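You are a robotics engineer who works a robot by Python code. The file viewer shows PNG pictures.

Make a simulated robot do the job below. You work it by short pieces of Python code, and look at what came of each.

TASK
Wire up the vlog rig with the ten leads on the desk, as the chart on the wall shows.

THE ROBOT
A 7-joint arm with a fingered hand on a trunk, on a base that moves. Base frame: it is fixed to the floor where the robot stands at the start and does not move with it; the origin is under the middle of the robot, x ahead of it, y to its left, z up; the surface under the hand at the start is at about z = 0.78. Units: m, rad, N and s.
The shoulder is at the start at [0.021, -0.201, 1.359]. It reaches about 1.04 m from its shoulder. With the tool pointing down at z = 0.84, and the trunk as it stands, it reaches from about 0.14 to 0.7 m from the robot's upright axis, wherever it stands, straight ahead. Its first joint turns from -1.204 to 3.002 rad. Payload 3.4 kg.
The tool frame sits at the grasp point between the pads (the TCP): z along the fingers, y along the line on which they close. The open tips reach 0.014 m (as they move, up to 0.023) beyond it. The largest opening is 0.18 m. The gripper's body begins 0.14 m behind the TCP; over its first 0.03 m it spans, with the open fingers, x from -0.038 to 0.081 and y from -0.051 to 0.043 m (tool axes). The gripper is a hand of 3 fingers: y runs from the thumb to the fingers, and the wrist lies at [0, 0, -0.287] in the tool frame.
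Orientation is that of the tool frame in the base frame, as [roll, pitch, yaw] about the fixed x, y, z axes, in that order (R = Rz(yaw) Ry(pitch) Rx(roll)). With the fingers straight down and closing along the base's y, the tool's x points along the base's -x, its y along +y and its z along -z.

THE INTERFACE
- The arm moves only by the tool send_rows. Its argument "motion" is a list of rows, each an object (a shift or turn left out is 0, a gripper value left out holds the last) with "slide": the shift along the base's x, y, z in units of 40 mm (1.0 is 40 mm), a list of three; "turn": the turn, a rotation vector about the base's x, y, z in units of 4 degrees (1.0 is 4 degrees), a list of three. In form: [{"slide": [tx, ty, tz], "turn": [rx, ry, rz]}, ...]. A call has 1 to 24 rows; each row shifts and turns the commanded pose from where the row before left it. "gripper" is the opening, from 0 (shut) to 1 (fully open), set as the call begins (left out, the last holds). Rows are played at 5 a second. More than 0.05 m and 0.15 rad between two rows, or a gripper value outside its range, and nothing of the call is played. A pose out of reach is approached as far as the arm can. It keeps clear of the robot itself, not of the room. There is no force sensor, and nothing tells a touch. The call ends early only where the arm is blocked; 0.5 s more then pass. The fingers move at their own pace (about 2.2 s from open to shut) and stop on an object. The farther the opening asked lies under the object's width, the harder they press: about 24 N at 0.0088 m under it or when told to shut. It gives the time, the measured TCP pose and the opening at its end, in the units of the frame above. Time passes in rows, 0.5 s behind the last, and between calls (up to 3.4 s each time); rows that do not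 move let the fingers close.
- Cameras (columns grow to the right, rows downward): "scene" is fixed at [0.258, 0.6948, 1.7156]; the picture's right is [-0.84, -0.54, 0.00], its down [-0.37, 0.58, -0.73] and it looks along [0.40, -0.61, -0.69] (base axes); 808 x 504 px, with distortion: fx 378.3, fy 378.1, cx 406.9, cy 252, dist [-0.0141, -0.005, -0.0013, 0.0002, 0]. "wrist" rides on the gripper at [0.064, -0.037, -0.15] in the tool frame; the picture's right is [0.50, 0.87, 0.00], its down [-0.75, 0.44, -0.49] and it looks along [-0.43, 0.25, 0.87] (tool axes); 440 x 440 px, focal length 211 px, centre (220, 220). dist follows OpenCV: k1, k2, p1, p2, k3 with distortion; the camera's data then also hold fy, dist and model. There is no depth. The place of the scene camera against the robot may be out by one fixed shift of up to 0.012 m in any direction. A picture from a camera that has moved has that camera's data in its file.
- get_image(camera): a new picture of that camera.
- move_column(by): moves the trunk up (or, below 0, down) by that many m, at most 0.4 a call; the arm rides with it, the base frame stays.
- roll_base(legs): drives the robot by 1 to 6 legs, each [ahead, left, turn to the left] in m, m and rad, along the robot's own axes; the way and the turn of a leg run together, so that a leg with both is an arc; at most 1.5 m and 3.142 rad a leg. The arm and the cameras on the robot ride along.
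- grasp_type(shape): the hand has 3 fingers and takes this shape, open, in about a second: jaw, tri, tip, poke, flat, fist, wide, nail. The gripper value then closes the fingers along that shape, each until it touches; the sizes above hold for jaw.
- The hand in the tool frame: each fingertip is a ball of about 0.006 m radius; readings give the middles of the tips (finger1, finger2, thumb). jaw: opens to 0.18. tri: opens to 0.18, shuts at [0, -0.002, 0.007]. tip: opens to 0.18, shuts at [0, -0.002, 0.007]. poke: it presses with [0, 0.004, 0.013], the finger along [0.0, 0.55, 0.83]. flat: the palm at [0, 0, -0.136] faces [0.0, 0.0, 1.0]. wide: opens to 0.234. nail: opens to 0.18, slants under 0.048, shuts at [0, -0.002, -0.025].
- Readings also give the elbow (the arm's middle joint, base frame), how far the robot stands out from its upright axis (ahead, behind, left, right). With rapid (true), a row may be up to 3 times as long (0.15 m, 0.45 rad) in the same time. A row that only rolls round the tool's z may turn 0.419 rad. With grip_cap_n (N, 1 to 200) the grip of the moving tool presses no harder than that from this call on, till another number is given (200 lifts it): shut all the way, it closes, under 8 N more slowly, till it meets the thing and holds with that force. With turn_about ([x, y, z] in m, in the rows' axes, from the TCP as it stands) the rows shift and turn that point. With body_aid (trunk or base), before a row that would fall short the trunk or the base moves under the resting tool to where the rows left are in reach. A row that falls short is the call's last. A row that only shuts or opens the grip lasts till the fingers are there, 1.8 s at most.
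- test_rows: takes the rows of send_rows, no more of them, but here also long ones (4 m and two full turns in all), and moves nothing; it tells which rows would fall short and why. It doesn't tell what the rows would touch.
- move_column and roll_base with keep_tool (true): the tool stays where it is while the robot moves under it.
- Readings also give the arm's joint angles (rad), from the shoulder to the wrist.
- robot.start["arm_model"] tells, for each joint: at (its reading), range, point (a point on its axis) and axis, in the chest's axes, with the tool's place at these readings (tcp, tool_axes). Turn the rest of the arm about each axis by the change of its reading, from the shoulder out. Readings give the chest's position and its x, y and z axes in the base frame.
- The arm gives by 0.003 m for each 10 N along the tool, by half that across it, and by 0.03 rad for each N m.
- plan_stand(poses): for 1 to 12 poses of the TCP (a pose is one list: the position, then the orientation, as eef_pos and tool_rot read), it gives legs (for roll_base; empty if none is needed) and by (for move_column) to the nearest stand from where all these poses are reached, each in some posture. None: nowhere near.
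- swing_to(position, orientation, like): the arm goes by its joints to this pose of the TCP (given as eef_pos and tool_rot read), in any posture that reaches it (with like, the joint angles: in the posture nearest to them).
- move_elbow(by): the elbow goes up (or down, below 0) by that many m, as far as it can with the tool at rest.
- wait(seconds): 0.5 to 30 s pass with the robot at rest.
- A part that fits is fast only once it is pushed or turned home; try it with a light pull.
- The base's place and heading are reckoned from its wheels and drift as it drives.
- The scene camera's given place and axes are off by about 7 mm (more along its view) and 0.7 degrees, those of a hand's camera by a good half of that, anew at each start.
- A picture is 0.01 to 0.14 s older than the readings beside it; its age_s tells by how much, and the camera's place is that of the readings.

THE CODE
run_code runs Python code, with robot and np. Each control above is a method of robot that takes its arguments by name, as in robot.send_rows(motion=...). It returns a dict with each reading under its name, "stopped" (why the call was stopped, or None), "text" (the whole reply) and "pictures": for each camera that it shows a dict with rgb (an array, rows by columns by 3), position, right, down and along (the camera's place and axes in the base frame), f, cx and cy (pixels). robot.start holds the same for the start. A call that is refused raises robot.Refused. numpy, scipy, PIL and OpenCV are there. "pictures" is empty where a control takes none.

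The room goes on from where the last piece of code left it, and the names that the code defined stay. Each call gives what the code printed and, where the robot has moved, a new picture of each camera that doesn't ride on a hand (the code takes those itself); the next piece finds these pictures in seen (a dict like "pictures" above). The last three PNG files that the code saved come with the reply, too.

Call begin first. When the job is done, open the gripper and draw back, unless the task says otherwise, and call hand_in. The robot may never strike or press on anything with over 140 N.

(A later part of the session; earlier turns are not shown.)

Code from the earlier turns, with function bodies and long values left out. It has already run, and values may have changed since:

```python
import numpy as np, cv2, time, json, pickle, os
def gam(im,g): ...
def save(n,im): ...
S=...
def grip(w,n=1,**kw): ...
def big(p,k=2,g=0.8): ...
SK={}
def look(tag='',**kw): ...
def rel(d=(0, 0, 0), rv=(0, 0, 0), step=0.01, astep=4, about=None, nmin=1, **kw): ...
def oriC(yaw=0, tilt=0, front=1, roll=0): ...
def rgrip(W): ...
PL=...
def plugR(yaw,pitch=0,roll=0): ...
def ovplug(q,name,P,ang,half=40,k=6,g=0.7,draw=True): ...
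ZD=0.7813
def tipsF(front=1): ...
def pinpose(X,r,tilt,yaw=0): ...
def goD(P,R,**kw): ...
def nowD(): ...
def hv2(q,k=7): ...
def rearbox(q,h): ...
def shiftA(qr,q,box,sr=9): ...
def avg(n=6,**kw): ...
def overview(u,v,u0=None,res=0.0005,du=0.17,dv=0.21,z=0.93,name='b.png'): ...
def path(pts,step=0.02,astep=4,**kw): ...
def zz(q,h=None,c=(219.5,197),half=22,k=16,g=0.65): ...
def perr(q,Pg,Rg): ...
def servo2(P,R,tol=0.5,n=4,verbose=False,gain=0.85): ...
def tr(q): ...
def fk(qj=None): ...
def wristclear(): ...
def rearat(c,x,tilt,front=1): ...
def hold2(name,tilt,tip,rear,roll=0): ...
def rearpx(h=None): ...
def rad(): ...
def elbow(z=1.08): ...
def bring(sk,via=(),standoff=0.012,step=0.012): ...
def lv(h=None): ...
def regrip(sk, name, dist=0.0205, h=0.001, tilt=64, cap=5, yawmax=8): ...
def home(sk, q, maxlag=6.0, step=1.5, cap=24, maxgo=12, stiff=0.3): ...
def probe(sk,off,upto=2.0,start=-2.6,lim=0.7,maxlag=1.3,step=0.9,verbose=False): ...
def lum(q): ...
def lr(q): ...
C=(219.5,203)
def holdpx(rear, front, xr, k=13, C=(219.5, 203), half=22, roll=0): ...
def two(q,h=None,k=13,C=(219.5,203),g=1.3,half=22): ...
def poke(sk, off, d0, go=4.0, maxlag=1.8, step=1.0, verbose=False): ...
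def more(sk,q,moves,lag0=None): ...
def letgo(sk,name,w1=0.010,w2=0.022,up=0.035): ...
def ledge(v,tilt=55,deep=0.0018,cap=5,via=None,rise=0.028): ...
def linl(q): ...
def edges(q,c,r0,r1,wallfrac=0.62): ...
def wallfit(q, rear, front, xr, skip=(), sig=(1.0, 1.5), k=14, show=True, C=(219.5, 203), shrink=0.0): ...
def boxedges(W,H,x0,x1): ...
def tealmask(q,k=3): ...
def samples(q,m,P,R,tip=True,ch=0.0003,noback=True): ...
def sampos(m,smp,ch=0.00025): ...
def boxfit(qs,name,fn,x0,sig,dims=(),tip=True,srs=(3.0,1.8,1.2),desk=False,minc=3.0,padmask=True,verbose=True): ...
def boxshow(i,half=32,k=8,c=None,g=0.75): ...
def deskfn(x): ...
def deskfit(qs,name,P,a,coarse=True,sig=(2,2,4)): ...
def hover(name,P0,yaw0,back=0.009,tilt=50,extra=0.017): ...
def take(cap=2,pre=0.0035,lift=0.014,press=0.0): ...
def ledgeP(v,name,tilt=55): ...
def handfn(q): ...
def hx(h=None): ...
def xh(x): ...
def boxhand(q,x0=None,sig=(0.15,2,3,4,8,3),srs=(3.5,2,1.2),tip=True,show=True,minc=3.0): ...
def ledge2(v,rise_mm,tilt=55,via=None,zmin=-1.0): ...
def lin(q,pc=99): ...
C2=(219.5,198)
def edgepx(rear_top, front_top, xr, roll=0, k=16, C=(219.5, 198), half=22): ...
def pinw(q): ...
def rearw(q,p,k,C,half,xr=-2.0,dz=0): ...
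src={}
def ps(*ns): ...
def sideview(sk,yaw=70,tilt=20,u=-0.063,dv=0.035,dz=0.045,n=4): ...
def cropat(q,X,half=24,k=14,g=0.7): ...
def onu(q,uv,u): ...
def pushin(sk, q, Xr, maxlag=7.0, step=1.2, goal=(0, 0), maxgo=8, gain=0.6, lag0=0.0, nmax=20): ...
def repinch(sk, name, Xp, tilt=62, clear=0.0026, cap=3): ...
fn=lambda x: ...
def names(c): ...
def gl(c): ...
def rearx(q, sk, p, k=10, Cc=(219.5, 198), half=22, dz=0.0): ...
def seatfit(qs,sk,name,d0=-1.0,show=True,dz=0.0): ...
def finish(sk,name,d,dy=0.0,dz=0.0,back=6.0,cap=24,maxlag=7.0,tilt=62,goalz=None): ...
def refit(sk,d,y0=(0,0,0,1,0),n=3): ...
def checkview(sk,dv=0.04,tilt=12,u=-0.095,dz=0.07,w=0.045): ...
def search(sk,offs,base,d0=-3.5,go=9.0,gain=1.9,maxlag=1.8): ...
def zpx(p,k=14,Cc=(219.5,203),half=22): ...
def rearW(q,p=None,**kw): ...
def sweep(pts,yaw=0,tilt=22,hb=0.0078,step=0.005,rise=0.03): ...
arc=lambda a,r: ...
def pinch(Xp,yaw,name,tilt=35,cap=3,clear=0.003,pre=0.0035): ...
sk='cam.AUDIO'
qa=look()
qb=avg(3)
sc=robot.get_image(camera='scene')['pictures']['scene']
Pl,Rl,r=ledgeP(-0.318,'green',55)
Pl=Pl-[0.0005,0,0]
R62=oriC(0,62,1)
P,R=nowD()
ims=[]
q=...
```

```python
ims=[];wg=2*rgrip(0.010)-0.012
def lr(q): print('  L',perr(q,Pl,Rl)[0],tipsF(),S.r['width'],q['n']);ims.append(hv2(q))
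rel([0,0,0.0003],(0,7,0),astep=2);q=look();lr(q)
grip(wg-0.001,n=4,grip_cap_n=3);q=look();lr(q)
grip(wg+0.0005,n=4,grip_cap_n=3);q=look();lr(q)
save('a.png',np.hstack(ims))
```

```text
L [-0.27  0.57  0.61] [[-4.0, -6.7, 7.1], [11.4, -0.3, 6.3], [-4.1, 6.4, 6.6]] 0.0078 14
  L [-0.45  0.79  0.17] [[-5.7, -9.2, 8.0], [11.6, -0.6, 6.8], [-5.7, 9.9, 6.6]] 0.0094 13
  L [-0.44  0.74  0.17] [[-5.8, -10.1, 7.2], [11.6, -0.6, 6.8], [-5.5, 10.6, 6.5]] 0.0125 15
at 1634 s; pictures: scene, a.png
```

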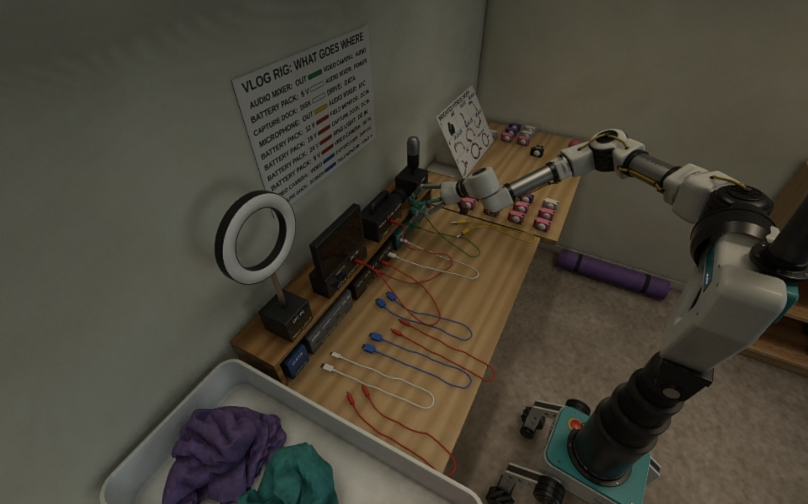

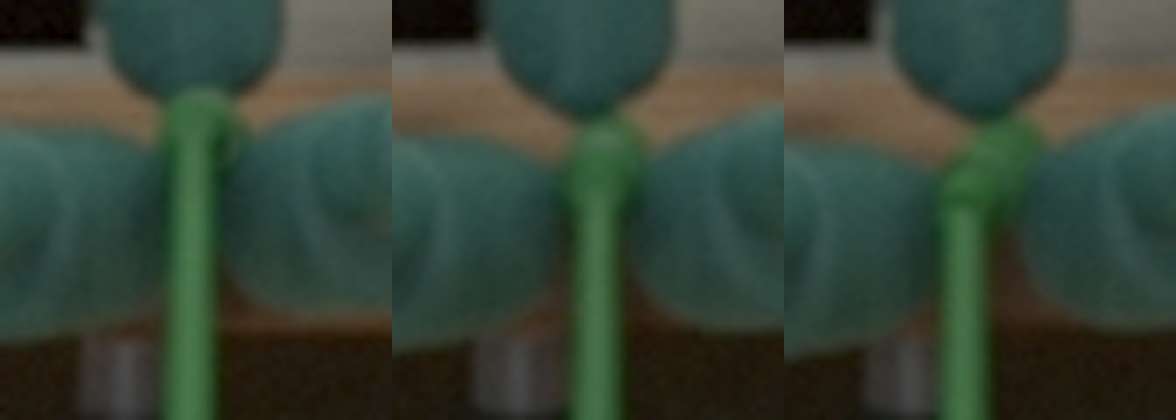

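```python
ims=[]
rel([0,-0.003,0],step=0.0015);q=look();lr(q)
grip(wg-0.003,n=4,grip_cap_n=2);q=look();lr(q)
save('a.png',np.hstack(ims))
```

```text
L [-0.41 -2.13 -0.48] [[-5.8, -10.1, 7.2], [11.6, -0.6, 6.8], [-5.5, 10.6, 6.5]] 0.0129 14
  L [-0.4  -2.16 -0.61] [[-5.3, -9.5, 7.7], [11.6, -0.6, 6.8], [-6.8, 10.4, 7.1]] 0.01 15
at 1636 s; pictures: scene, a.png
```

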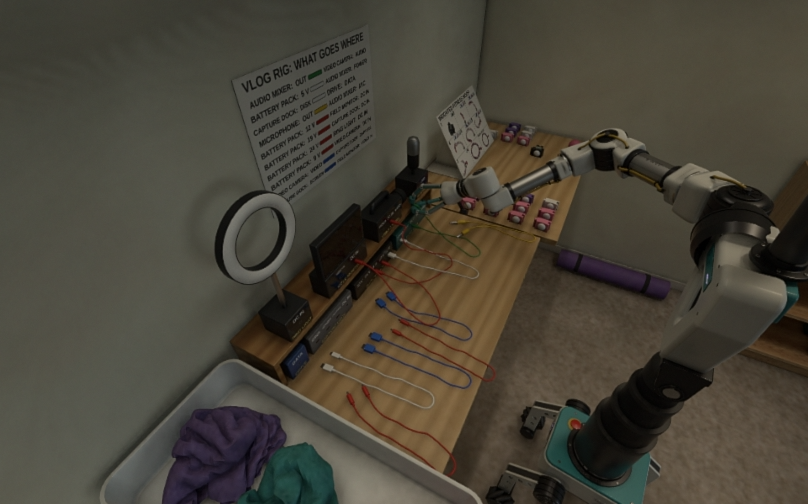

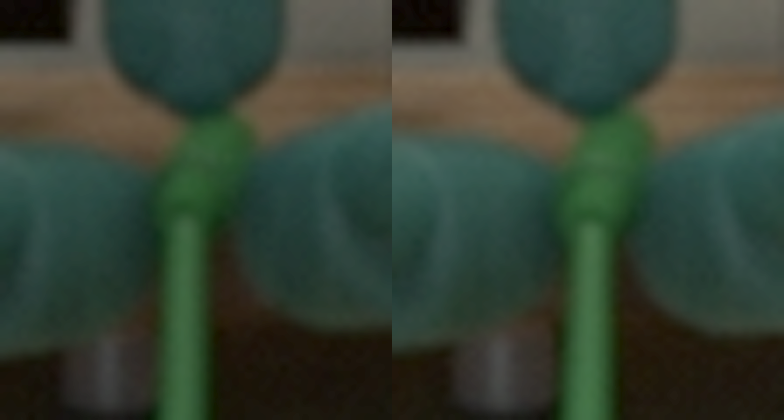

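```python
ims=[]
rel([0,-0.0015,0]);grip(wg-0.004,n=3,grip_cap_n=5);q=look();lr(q)
grip(0.0,n=3,grip_cap_n=5);q=look();lr(q)
save('a.png',np.hstack(ims))
```

```text
L [-0.29 -3.61 -0.03] [[-5.8, -7.9, 6.8], [10.7, -0.6, 5.4], [-5.0, 9.7, 7.3]] 0.0099 14
  L [-0.31 -3.62  0.12] [[-4.6, -6.6, 7.6], [11.0, -0.8, 6.6], [-5.0, 9.7, 7.3]] 0.0094 14
at 1639 s; pictures: scene, a.png
```

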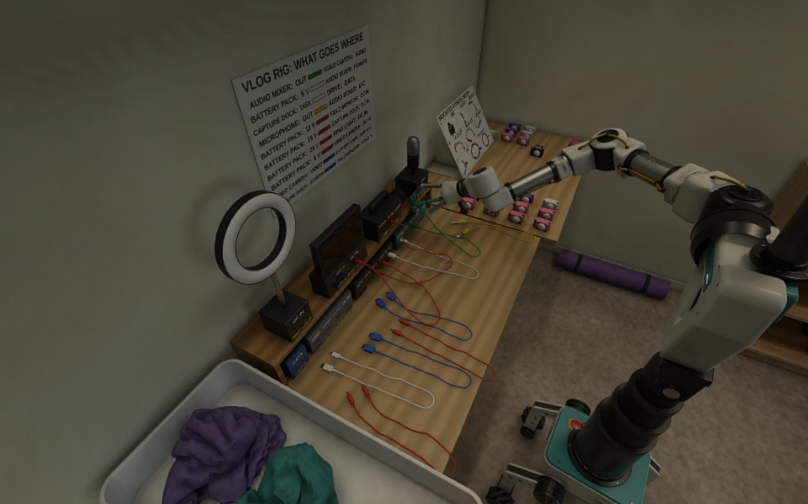

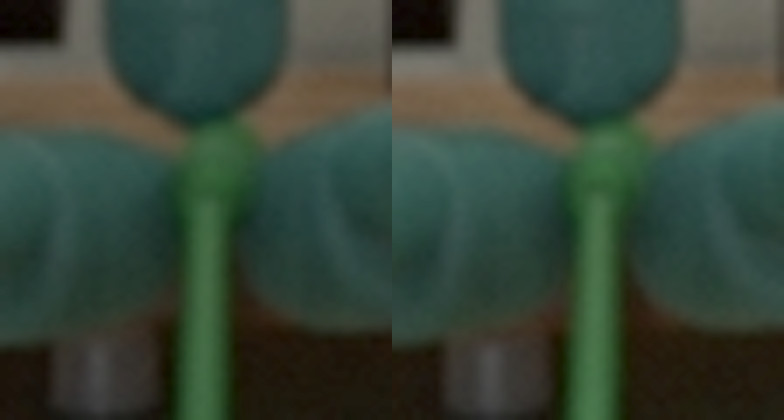

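```python
rel([0,0,0.008],step=0.004);rel([-0.004,0,0.02],(0,-7,0),step=0.008,astep=3);S.tilt=62
qv=avg(6);print('  ',tipsF(),S.r['width']);S.qw=qv;save('b.png',two(qv,k=14))
```

```text
[[-5.4, -6.6, 7.1], [8.8, -0.0, 6.4], [-5.0, 9.7, 7.3]] 0.0094
at 1641 s; pictures: scene, b.png
```

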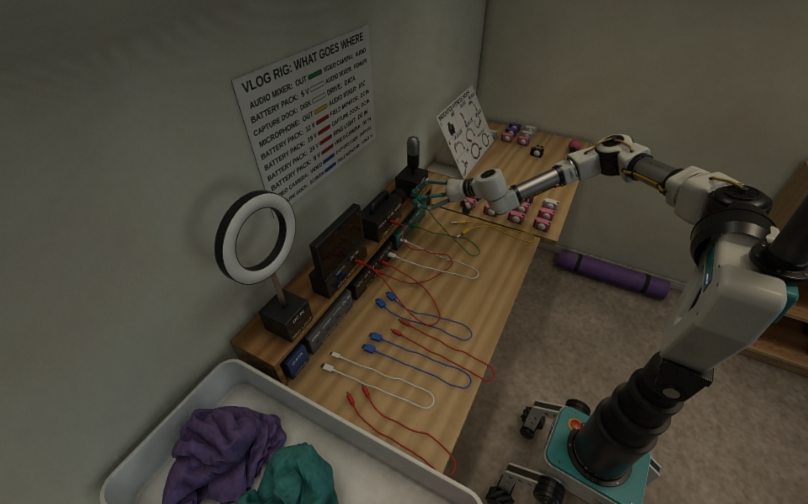

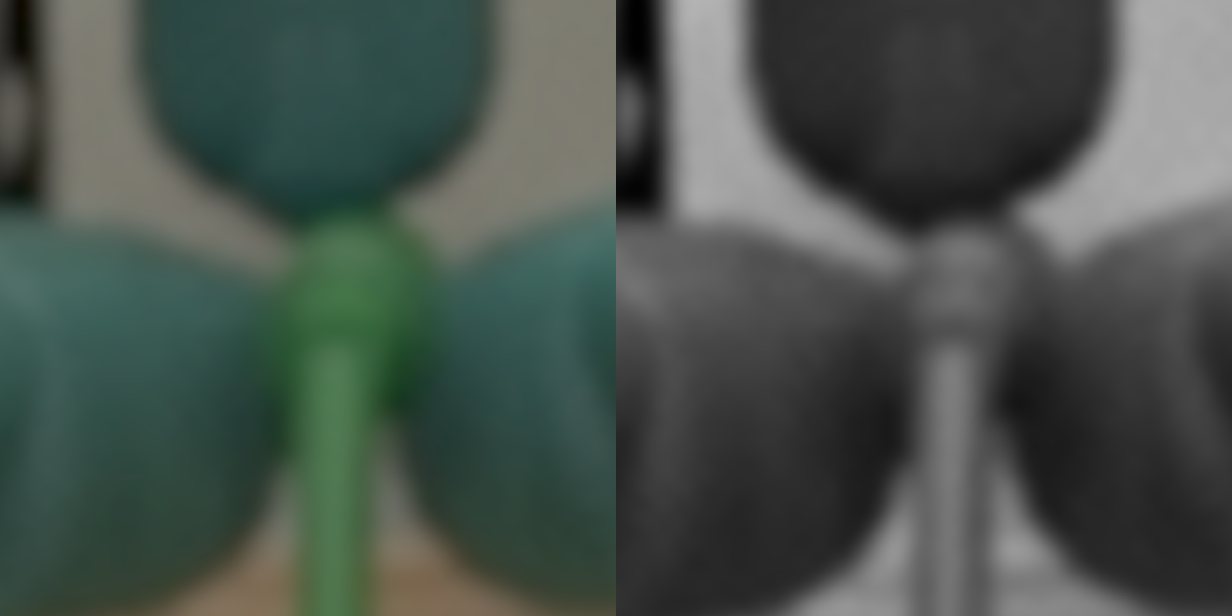

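```python
wallfit(qv,(347,343),(362,280),-5.5,sig=(0.3,1.5))
```

```text
wallfit rear [347. 343.] front [375. 291.] n 7 in 7 sd [0.3  0.3  0.23 0.25]
   tip [32.28 -5.52 -3.81] rear [-5.5  -2.21 -6.18] ang [-5.01  3.58 -0.  ]
at 1641 s; pictures: b.png
```

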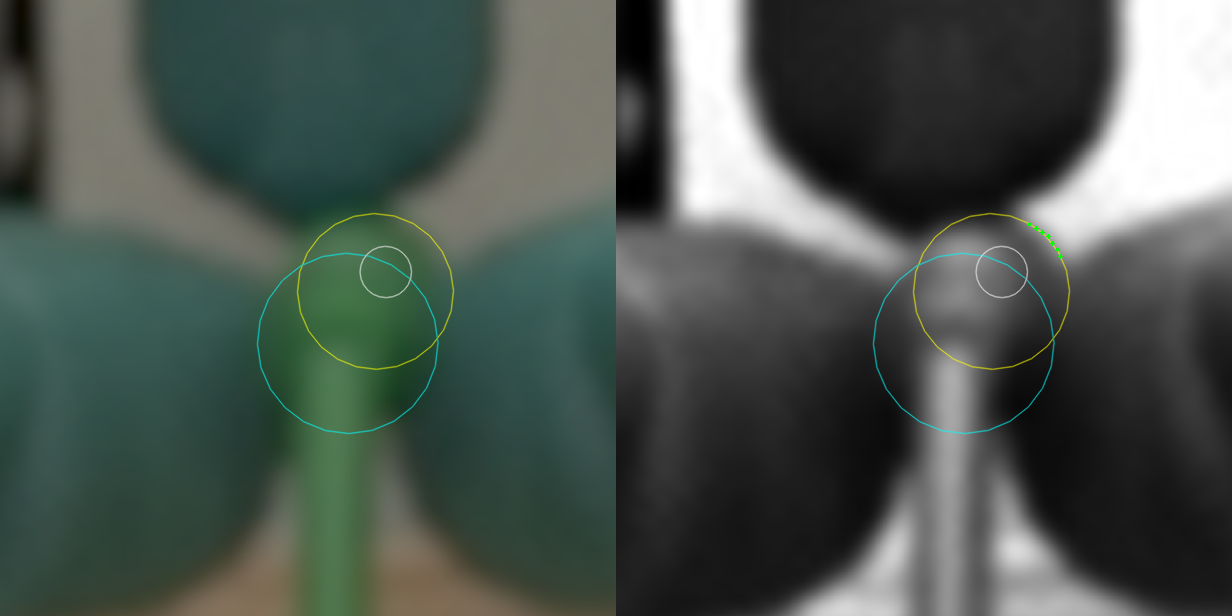

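```python
code=src['poke'].replace("if cmd-T[0]>maxlag: break","if cmd-T[0]>maxlag or abs(sh[1])>1.6: break")
open('lib15.py','a').write('\n'+code+'\n');exec(code);_PROTF['poke']=poke
P,R=nowD()
qv=bring(sk,via=[(np.array([0.785,P[1],P[2]]),R),(np.array([0.782,-0.222,0.936]),R)],standoff=0.008)
S.lag=0;q,d=poke(sk,(0.3,0),-3.5,go=10.0,maxlag=1.7)
save('a.png',np.hstack([zz(qv,S.h,c=C,k=14),zz(q,S.h,c=C,k=14)]))
```

```text
at [array([-4.63,  1.63,  0.02]), array([ 0.14,  0.06, -0.28])] [[-5.4, -6.6, 7.1], [8.8, -0.0, 6.4], [-5.0, 9.7, 7.3]] 0.0099
 poke (0.3, 0) -> [ 2.46  0.01 -0.71] lag 1.95 -2.1/-0.5(0.1,-0.1) -2.0/0.4(0.1,-0.1) -1.1/0.5(0.1,-0.1) 0.1/0.3(0.1,-0.1) 1.2/0.2(-0.0,-0.1) 1.2/1.2(0.3,-0.4) 2.4/1.0(0.3,-0.4) 2.5/1.9(0.3,-0.4)
at 1649 s; pictures: scene, a.png
```

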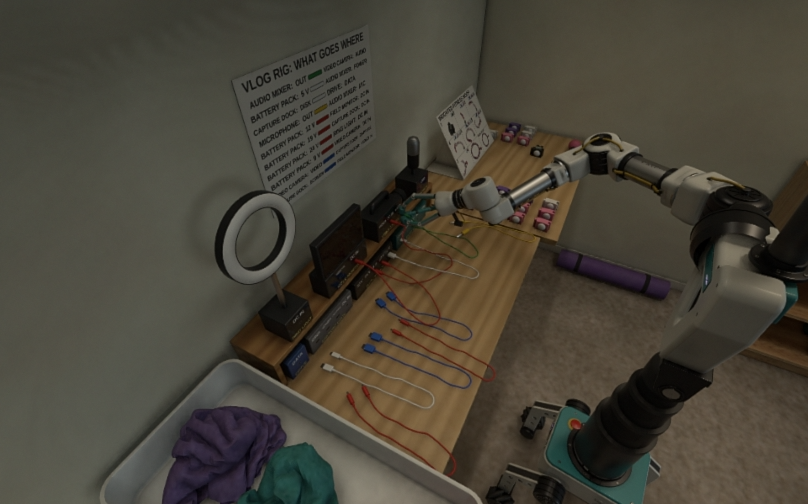

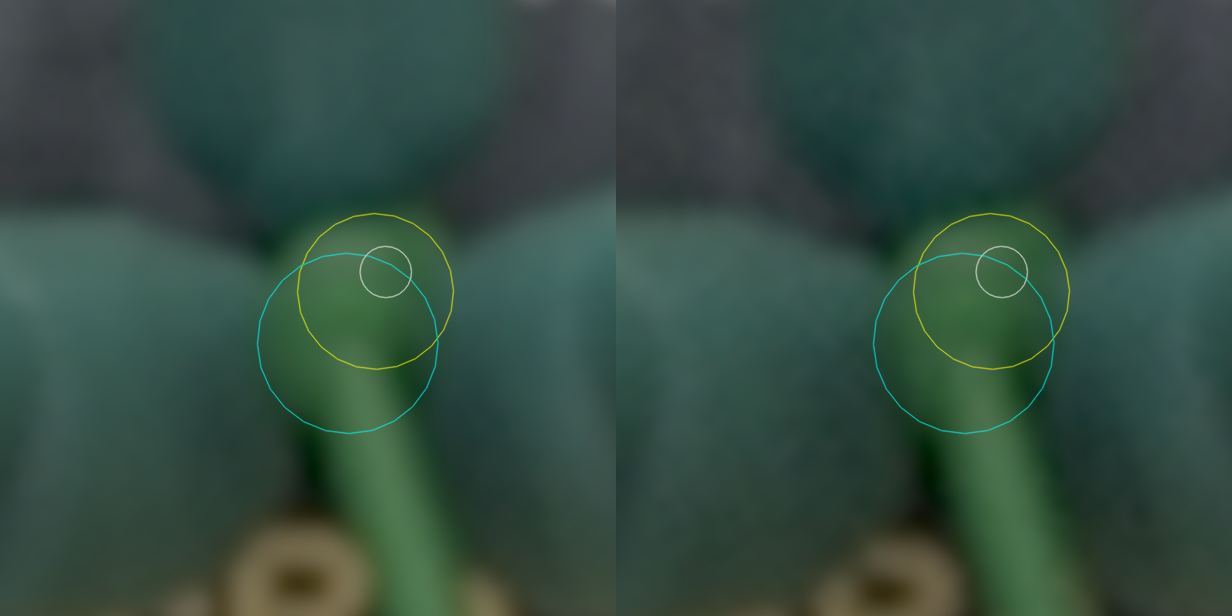

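```python
q,d=search(sk,[(0.3,1.4),(1.8,0),(-1.3,0),(0.3,-1.8)],2.2,d0=-2.0,go=10,maxlag=1.7)
save('a.png',np.hstack([zz(S.pq[0],S.h,c=C,k=14),zz(q,S.h,c=C,k=14)]));print(tipsF())
```

```text
poke (0.3, 1.4) -> [8.08 0.89 1.07] lag 1.69 -0.6/-0.6(0.1,-0.2) 1.0/-1.3(0.0,-0.0) 0.1/0.6(-0.1,-0.1) 1.6/0.2(0.1,0.1) 2.7/0.0(0.2,-0.1) 2.8/0.9(0.1,-0.0) 4.0/0.8(0.0,0.0) 4.9/0.8(0.4,-0.2) 6.8/-0.1(0.5,-0.3) 7.1/0.6(0.3,-0.4) 7.6/1.1(0.2,-1.0) 8.1/1.7(0.3,-0.9)
[((0.3, 1.4), np.float64(7.87))]
[[-6.1, -5.8, 7.7], [8.6, 1.1, 6.1], [-5.8, 10.3, 7.1]]
at 1658 s; pictures: scene, a.png
```

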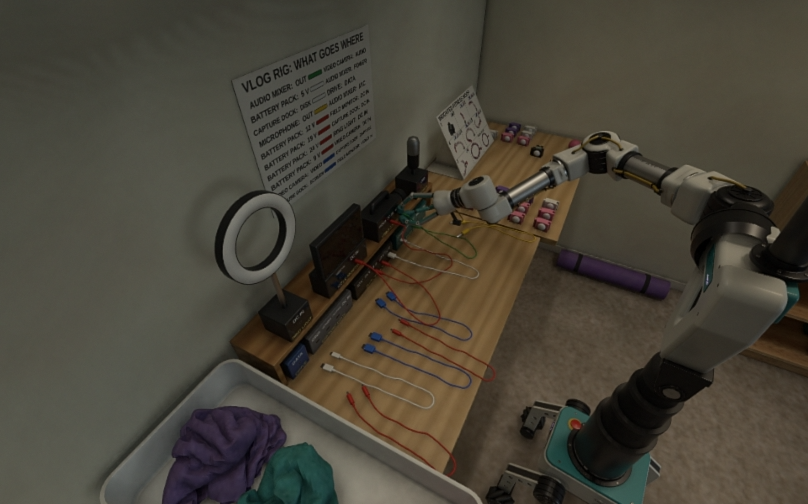

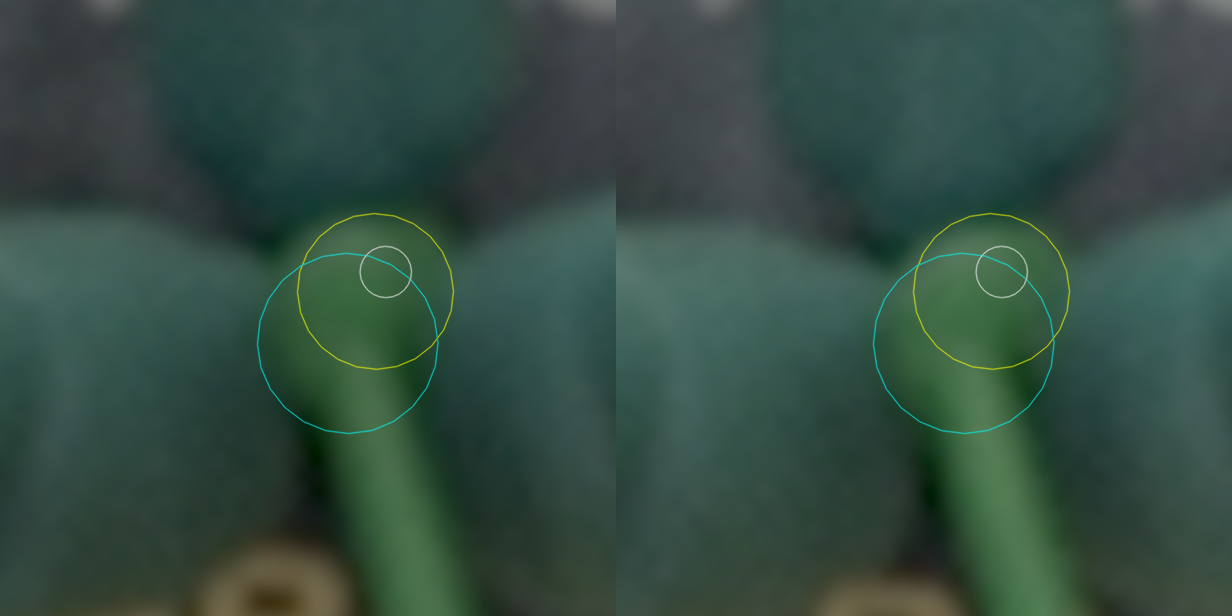

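```python
lag0=S.lag
grip(0,n=3,grip_cap_n=14);q2=avg(3);print(tipsF(),S.r['width'],shiftA(q,q2,rearbox(q,S.h),5))
Xr=rearW(q2,(350,352));print((Xr-SK[sk])*1000)
q=pushin(sk,q2,Xr,maxlag=6.0,goal=(0.3,0.2),lag0=lag0-0.3,maxgo=10)
print(tipsF());tr(q);save('a.png',np.hstack([zz(q2,S.h,c=C,k=14),zz(q,S.h,c=C,k=14)]))
```

```text
[[-6.0, -6.1, 6.6], [6.8, 1.2, 6.3], [-5.7, 9.7, 6.1]] 0.0108 [0.836  0.2353 0.9703]
[-28.9684   0.2699   0.7603]
   rear [-28.7    0.31   0.75] lag 2.32 adv 0.27 [ 0.05 -0.19  0.99] 0.0108 18
   rear [-28.69   0.3    0.79] lag 3.51 adv 0.00 [ 0.03 -0.18  0.99] 0.0107 18
   rear [-28.55  -0.03   0.72] lag 4.57 adv 0.15 [-0.1  -0.34  0.97] 0.0108 18
   rear [-28.08   0.04   0.59] lag 5.29 adv 0.47 [-0.13 -0.35  0.97] 0.0103 18
   rear [-26.62  -0.19   0.25] lag 5.04 adv 1.46 [-0.42 -0.64  0.95] 0.0104 18
   rear [-26.12   0.12   0.35] lag 5.74 adv 0.50 [-0.87 -0.44  0.97] 0.0122 18
   rear [-23.39  -0.08   0.25] lag 4.20 adv 2.73 [-0.98 -0.09  0.99] 0.0121 18
   SNAP
[[-5.1, -5.6, 6.0], [6.7, 2.4, 4.9], [-5.7, 9.7, 6.1]]
  c [-12.2   4.    3.3] [ 5.1 -3.4  0.1] [[-5.1, -5.6, 6.0], [6.7, 2.4, 4.9], [-5.7, 9.7, 6.1]] 0.0121 18
at 1663 s; pictures: scene, a.png
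```

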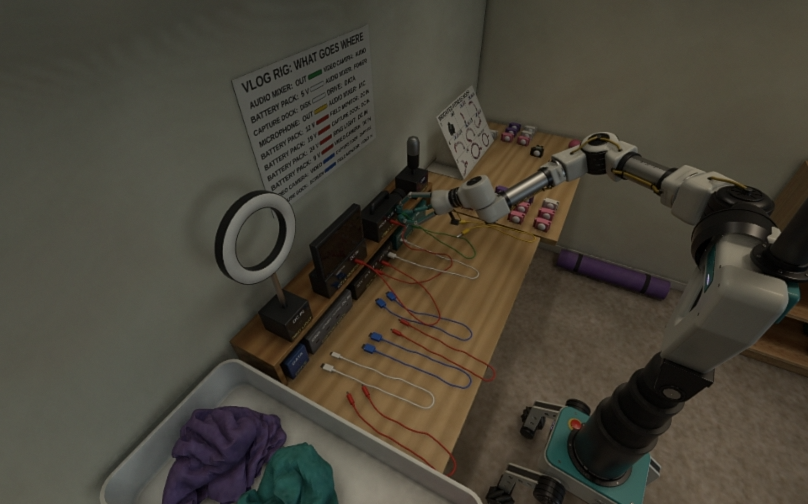

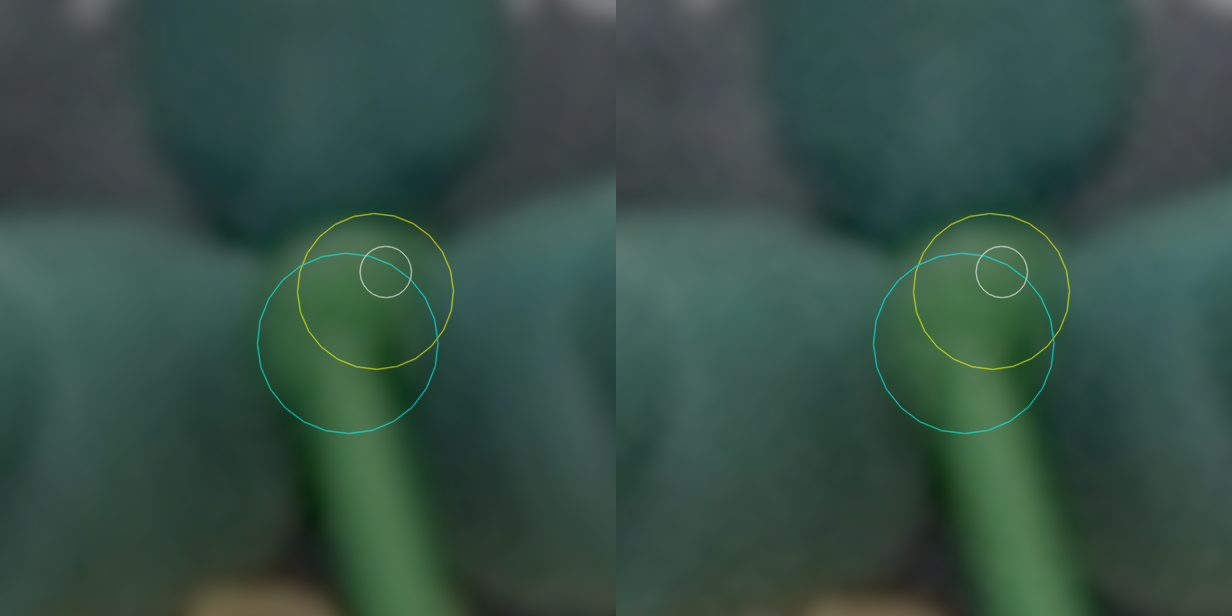

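```python
q=more(sk,q,[(1.0,0,0),(1.0,0,0)])
letgo(sk,'green',w1=0.007,w2=0.014,up=0.025)
qs1=sideview(sk,60,25,u=-0.068,dv=0.02,dz=0.05)
save('a.png',np.hstack([cv2.resize(np.ascontiguousarray(big(qs1,2)[::-1,::-1]),(672,672)),ovplug(qs1,'green',SK[sk],np.zeros(3),28,12)[::-1,::-1]]))
```

```text
push [-11.22   4.1    3.41] lag 4.21 adv 1.00 [[-5.1, -5.6, 6.0], [6.4, 2.1, 4.5], [-5.9, 9.4, 5.8]] 17
   push [-11.05   4.1    3.44] lag 5.04 adv 0.17 [[-5.1, -5.6, 6.0], [6.4, 2.1, 4.5], [-5.9, 9.4, 5.8]] 17
at 1676 s; pictures: scene, a.png
```

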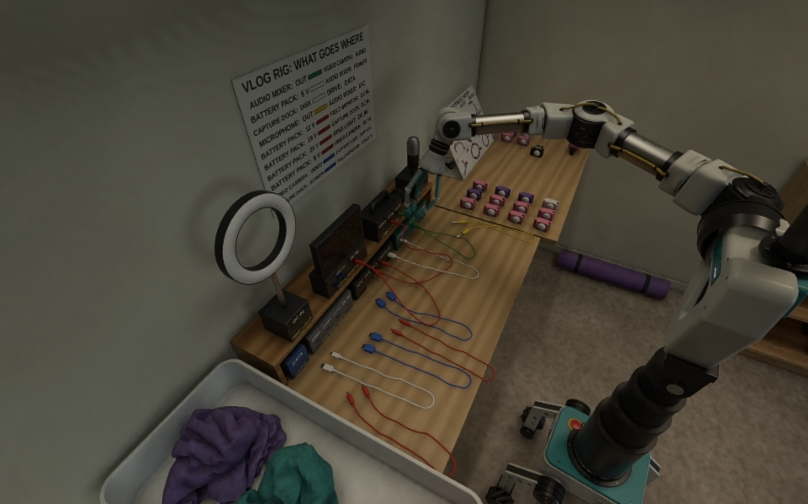

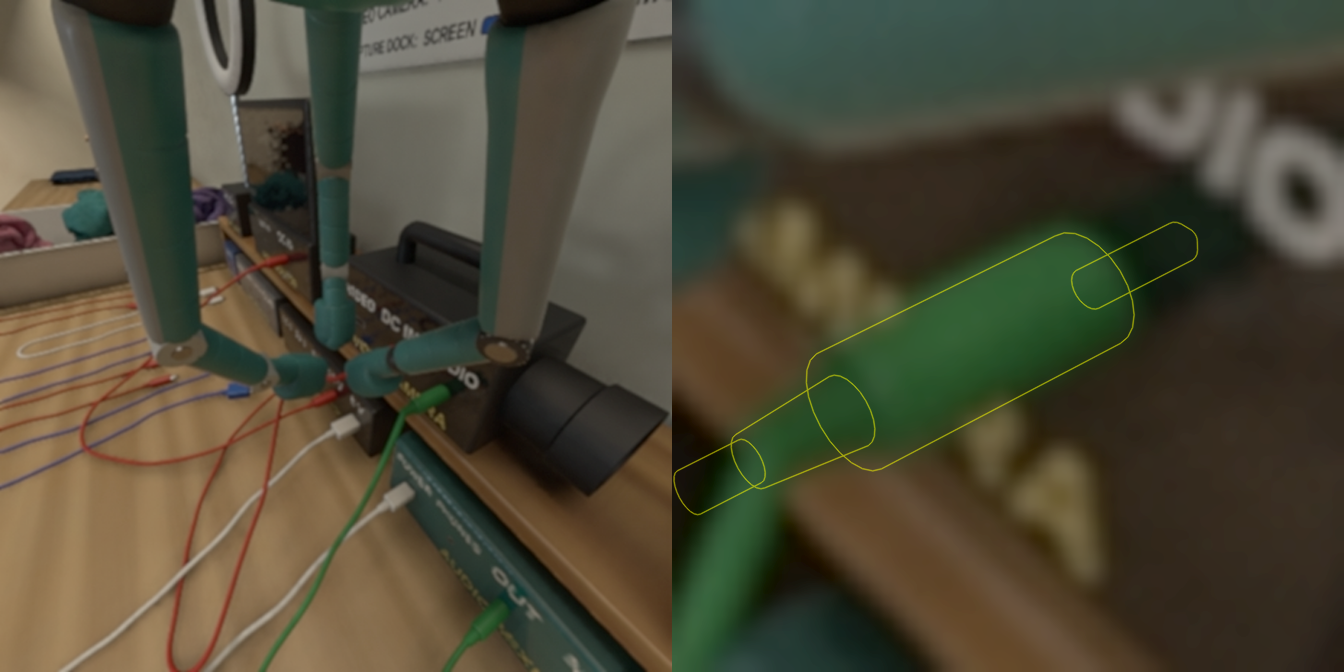

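```python
rel([-0.06,-0.03,0.02],step=0.015)
overview(0.62,-0.36)
save('a.png',np.ascontiguousarray(big(S.q,2)[::-1,::-1]))
```

```text
at 1682 s; pictures: scene, b.png, a.png
```

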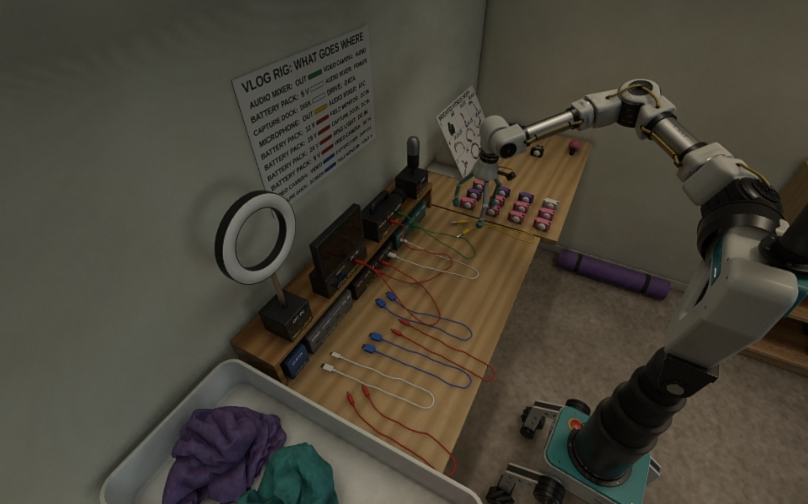

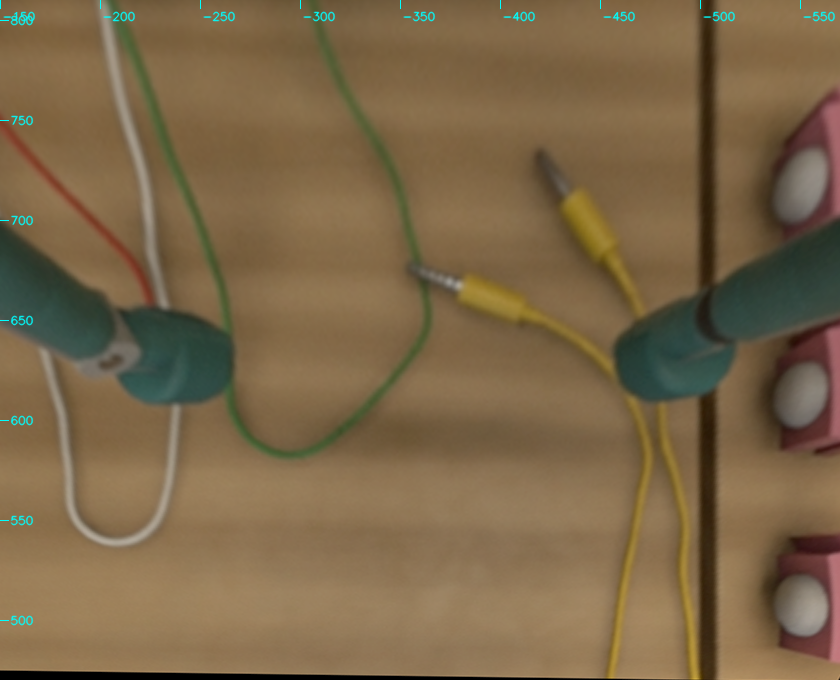

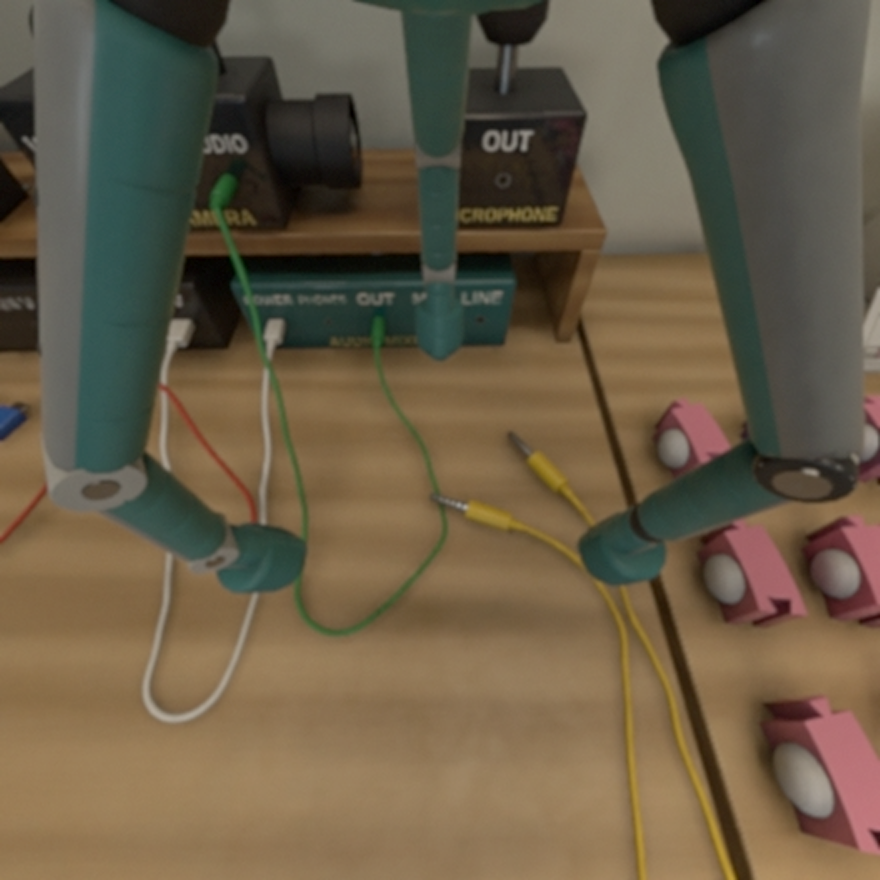

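```python
name='yellow';Pq=np.array([0.667,-0.380,ZD+0.007]);q0=S.q
grip(0.034,n=1,grip_cap_n=5)
goD(np.array([0.675,-0.375,0.85]),oriC(60,18,1));q1=avg(3)
Pp,ap=deskfit([q0,q1],name,Pq,np.array([68,0,0.]));print(Pp,ap)
q1t=q1
save('a.png',np.hstack([ovplug(x,name,Pp,ap,50,7)[::-1,::-1] for x in (q0,q1)]))
```

```text
[ 0.665  -0.3807  0.7883] [68.7455  0.      0.    ]
at 1687 s; pictures: scene, a.png
```

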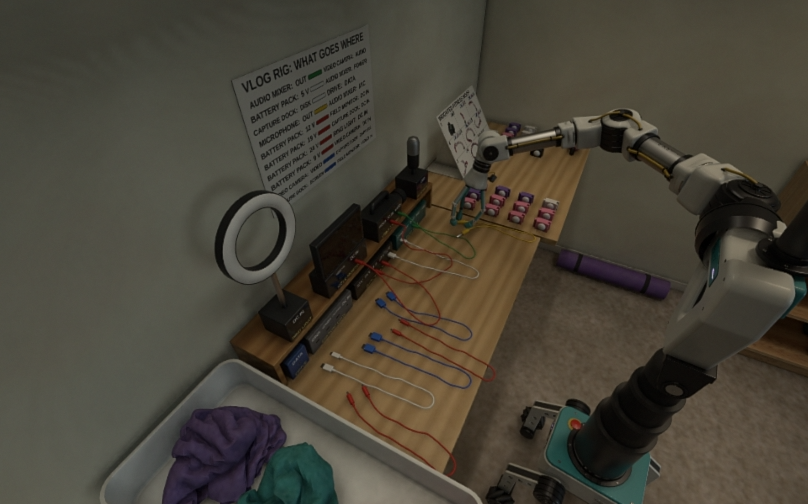

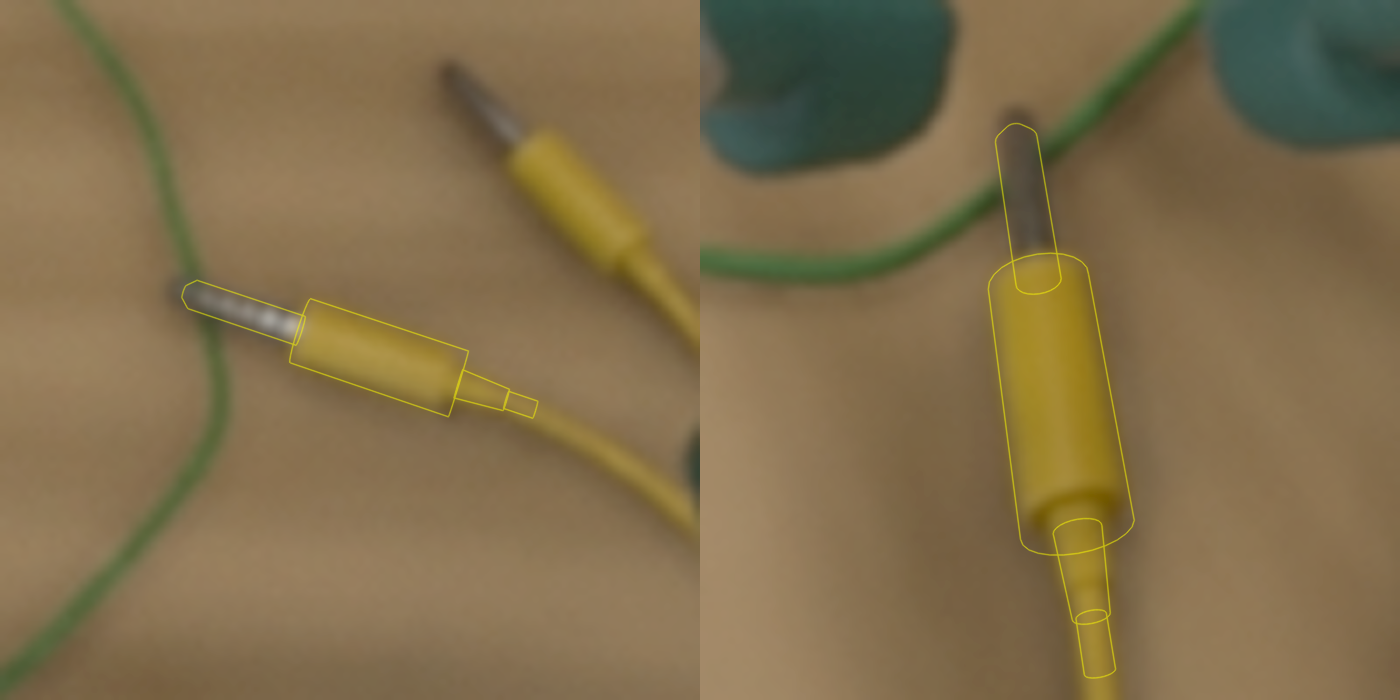

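```python
PL['yellow']['L']=0.032;PL['yellow']['tl']=0.028
Pp,ap=deskfit([q0,q1t],name,Pp,ap,False);print(Pp,ap)
Xp=Pp-plugR(*ap)[:,0]*(0.032-0.012)
qa,qc=pinch(Xp,62,'yellow',tilt=30,cap=2.5,clear=0.003,pre=0.003)
rel([0,0,0.006],step=0.003);qd=look();print(tipsF(),S.r['width'])
save('a.png',np.hstack([zz(x,None,c=C2,k=6,half=42) for x in (qa,qc,qd)]))
```

```text
[ 0.6649 -0.381   0.7883] [68.8213  0.      0.    ]
 shut [ 0.04  0.43 -0.03] [[-6.8, -13.0, 6.5], [13.9, 0.7, 6.4], [-7.3, 11.5, 6.3]] 0.0184
[[-6.8, -13.0, 6.5], [13.3, -0.7, 6.4], [-7.3, 11.5, 6.3]] 0.0186
at 1694 s; pictures: scene, a.png
```

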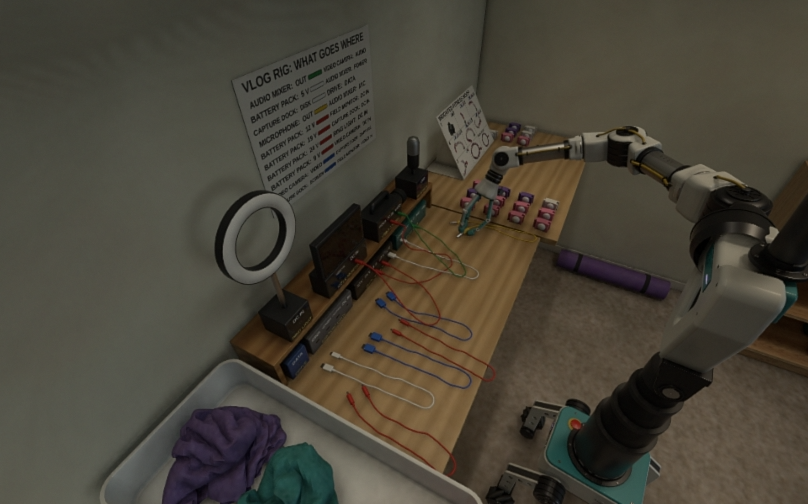

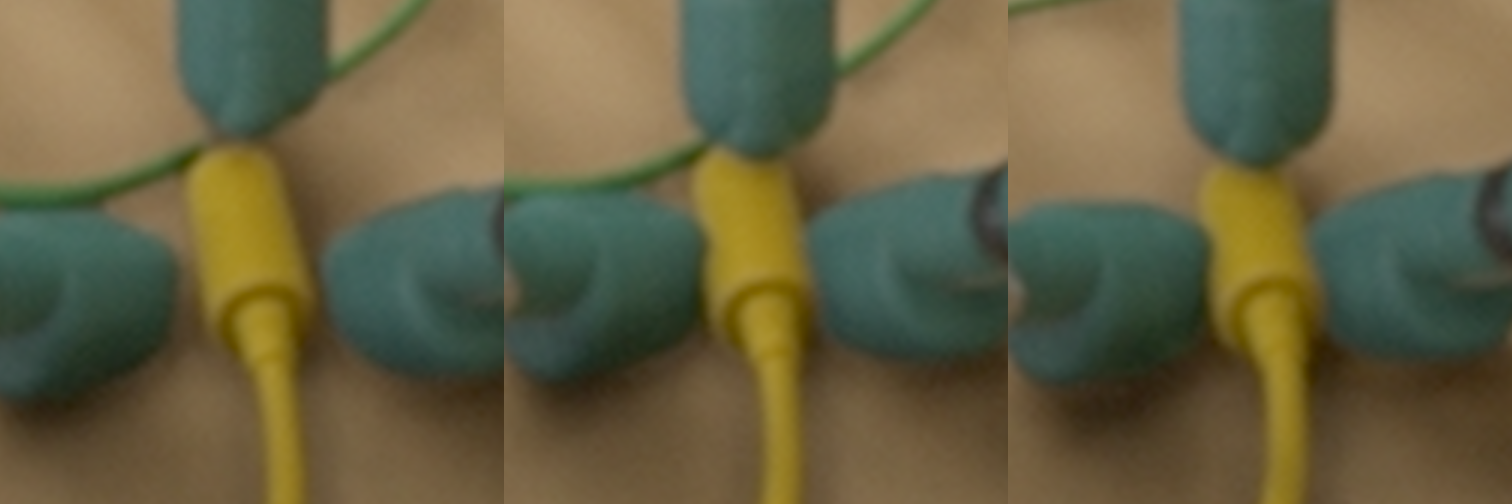

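```python
Pg,Rg=pinpose([0.665,-0.385,ZD+0.0073],rgrip(0.014),30,0)
goD(Pg+[0,0,0.006],Rg,step=0.008,astep=4);q=servo2(Pg+[0,0,0.001],Rg,tol=0.7,n=1);print(tipsF())
grip(0.030,n=2,grip_cap_n=5);rel([0,0,0.02]);elbow()
q1,q2=hover('yellow',(0.685,-0.383),4,back=0.011,tilt=50,extra=0.014)
```

```text
servo left [-0.8  -0.45 -2.65] [ 0.14 -0.15 -0.21]
[[-6.8, -13.0, 6.5], [9.1, 0.4, 5.5], [-6.6, 11.7, 7.0]]
 plug [ 682.5 -379.   788.3] [23.8  0.   0. ]
at 1705 s; pictures: scene, a.png
```

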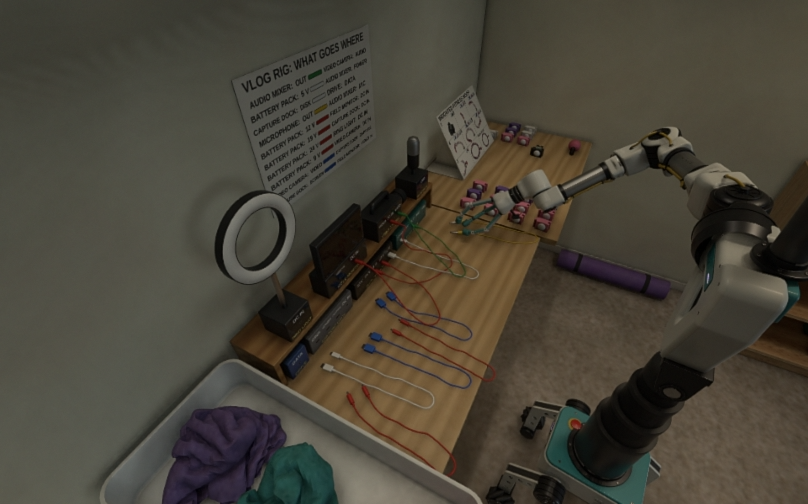

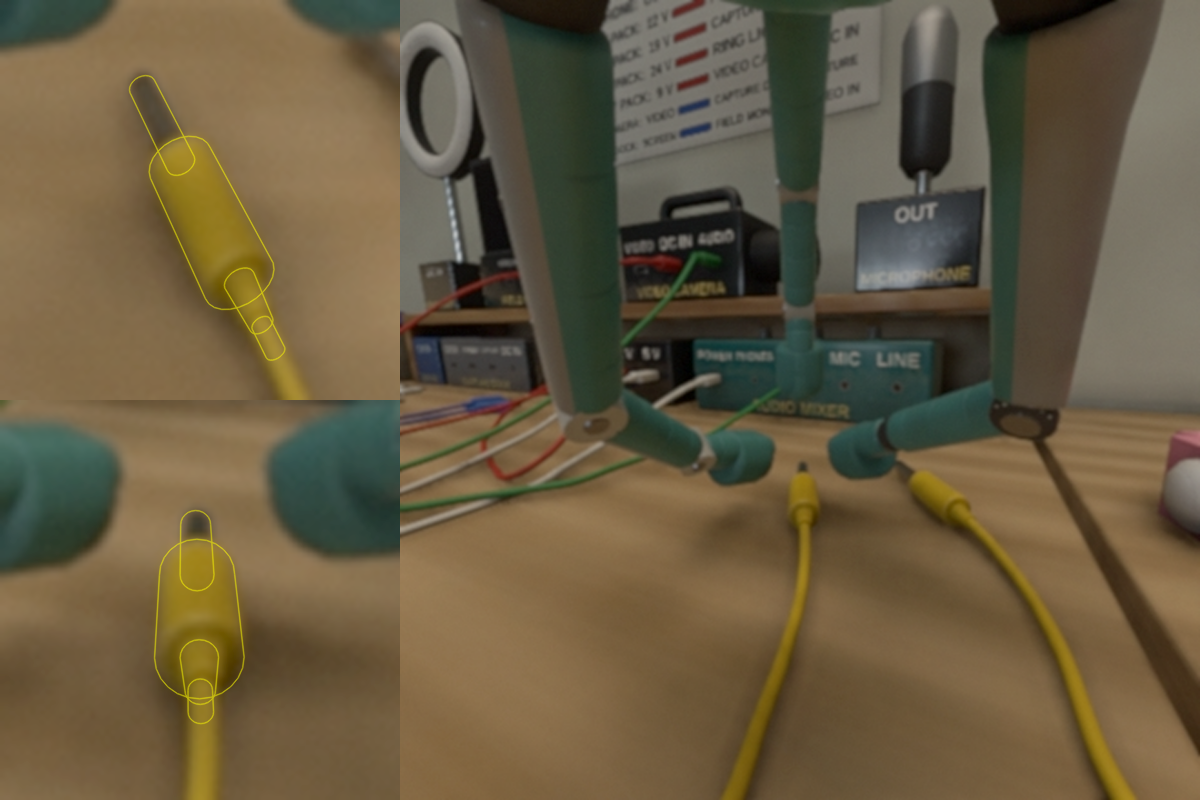

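```python
qd=take(cap=3,pre=0.003)
```

```text
shut [-0.7 -1.3 -0.9] 0.012 [[-6.7, -12.2, 7.1], [7.7, 0.3, 5.6], [-6.4, 10.3, 6.9]]
 lifted [ 0.4 -0.6 12.8] 0.0113 [[-7.2, -11.7, 8.2], [6.9, -1.3, 6.7], [-7.0, 11.2, 6.9]]
 on desk tip [48.83  0.3  -9.56] rear [-11.16  -0.79  -9.66] ang [1.04 0.1  0.04] [-1.2 -1.8  0. ]
 shift [-0.63 -0.24  0.96]
at 1711 s; pictures: scene, b.png
```

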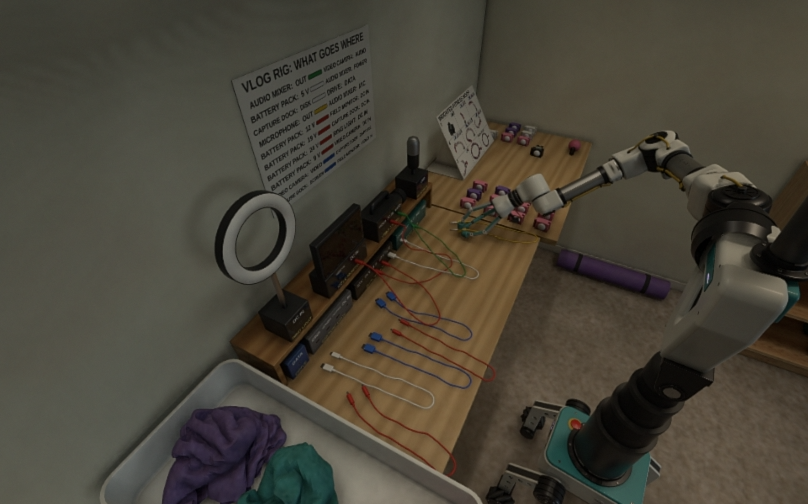

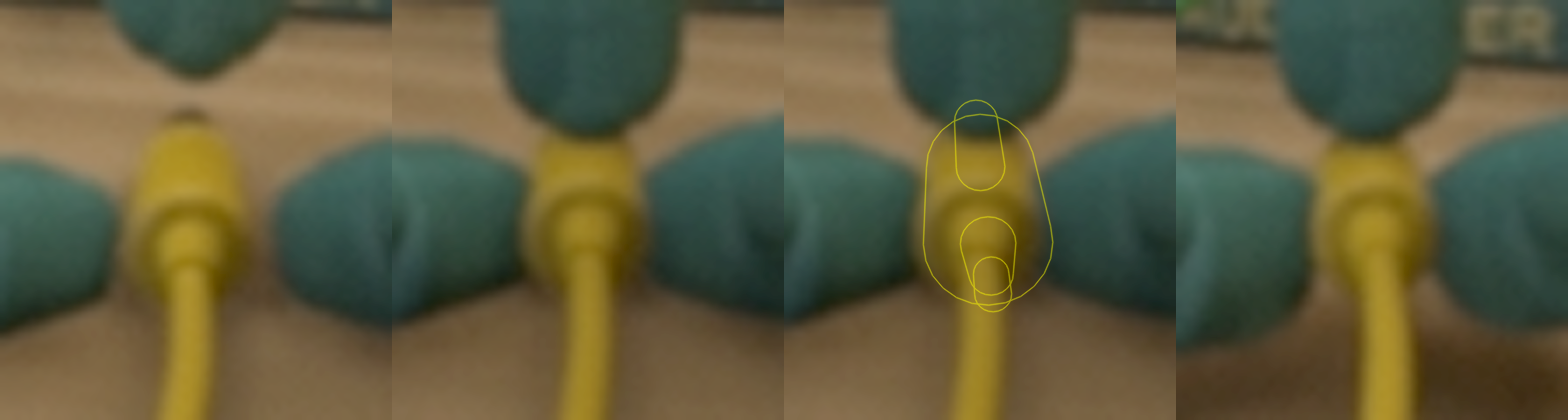

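```python
P,R=nowD();print(ledgeP(-0.318,'yellow',55))
Pl,Rl,r=ledgeP(-0.32,'yellow',55)
qv=ledge(-0.32,deep=0.0012,via=[(P+[0.01,0.01,0.035],oriC(15,50,1)),(np.array([0.72,-0.335,0.895]),oriC(3,53,1)),(np.array([0.745,-0.32,Pl[2]+0.022]),Rl)])
```

```text
(array([ 0.8323, -0.318 ,  0.9085]), array([[-0.4967,  0.2868,  0.8192],
       [ 0.5   ,  0.866 ,  0.    ],
       [-0.7094,  0.4096, -0.5736]]), 14.137506982683943)
  L [0.83 0.52 9.94] [[-5.6, -11.8, 8.0], [8.2, -0.0, 6.4], [-7.0, 11.2, 6.9]] 0.0111 13
  L [-0.8  -0.83  2.26] [[-4.2, -11.7, 8.5], [9.0, -1.2, 7.2], [-7.0, 11.2, 6.9]] 0.0116 13
  L [-0.93 -0.34 -1.01] [[-6.9, -14.4, 7.3], [13.7, 0.3, 7.1], [-8.4, 13.6, 6.4]] 0.0173 11
  L [-0.52 -0.36 -1.06] [[-4.7, -9.3, 8.9], [12.3, 0.4, 6.9], [-5.8, 10.1, 6.4]] 0.0112 12
   [[-6.3, -11.4, 8.3], [13.4, -0.1, 6.3], [-5.4, 10.1, 6.9]] 0.0112
at 1723 s; pictures: scene, a.png, b.png
```

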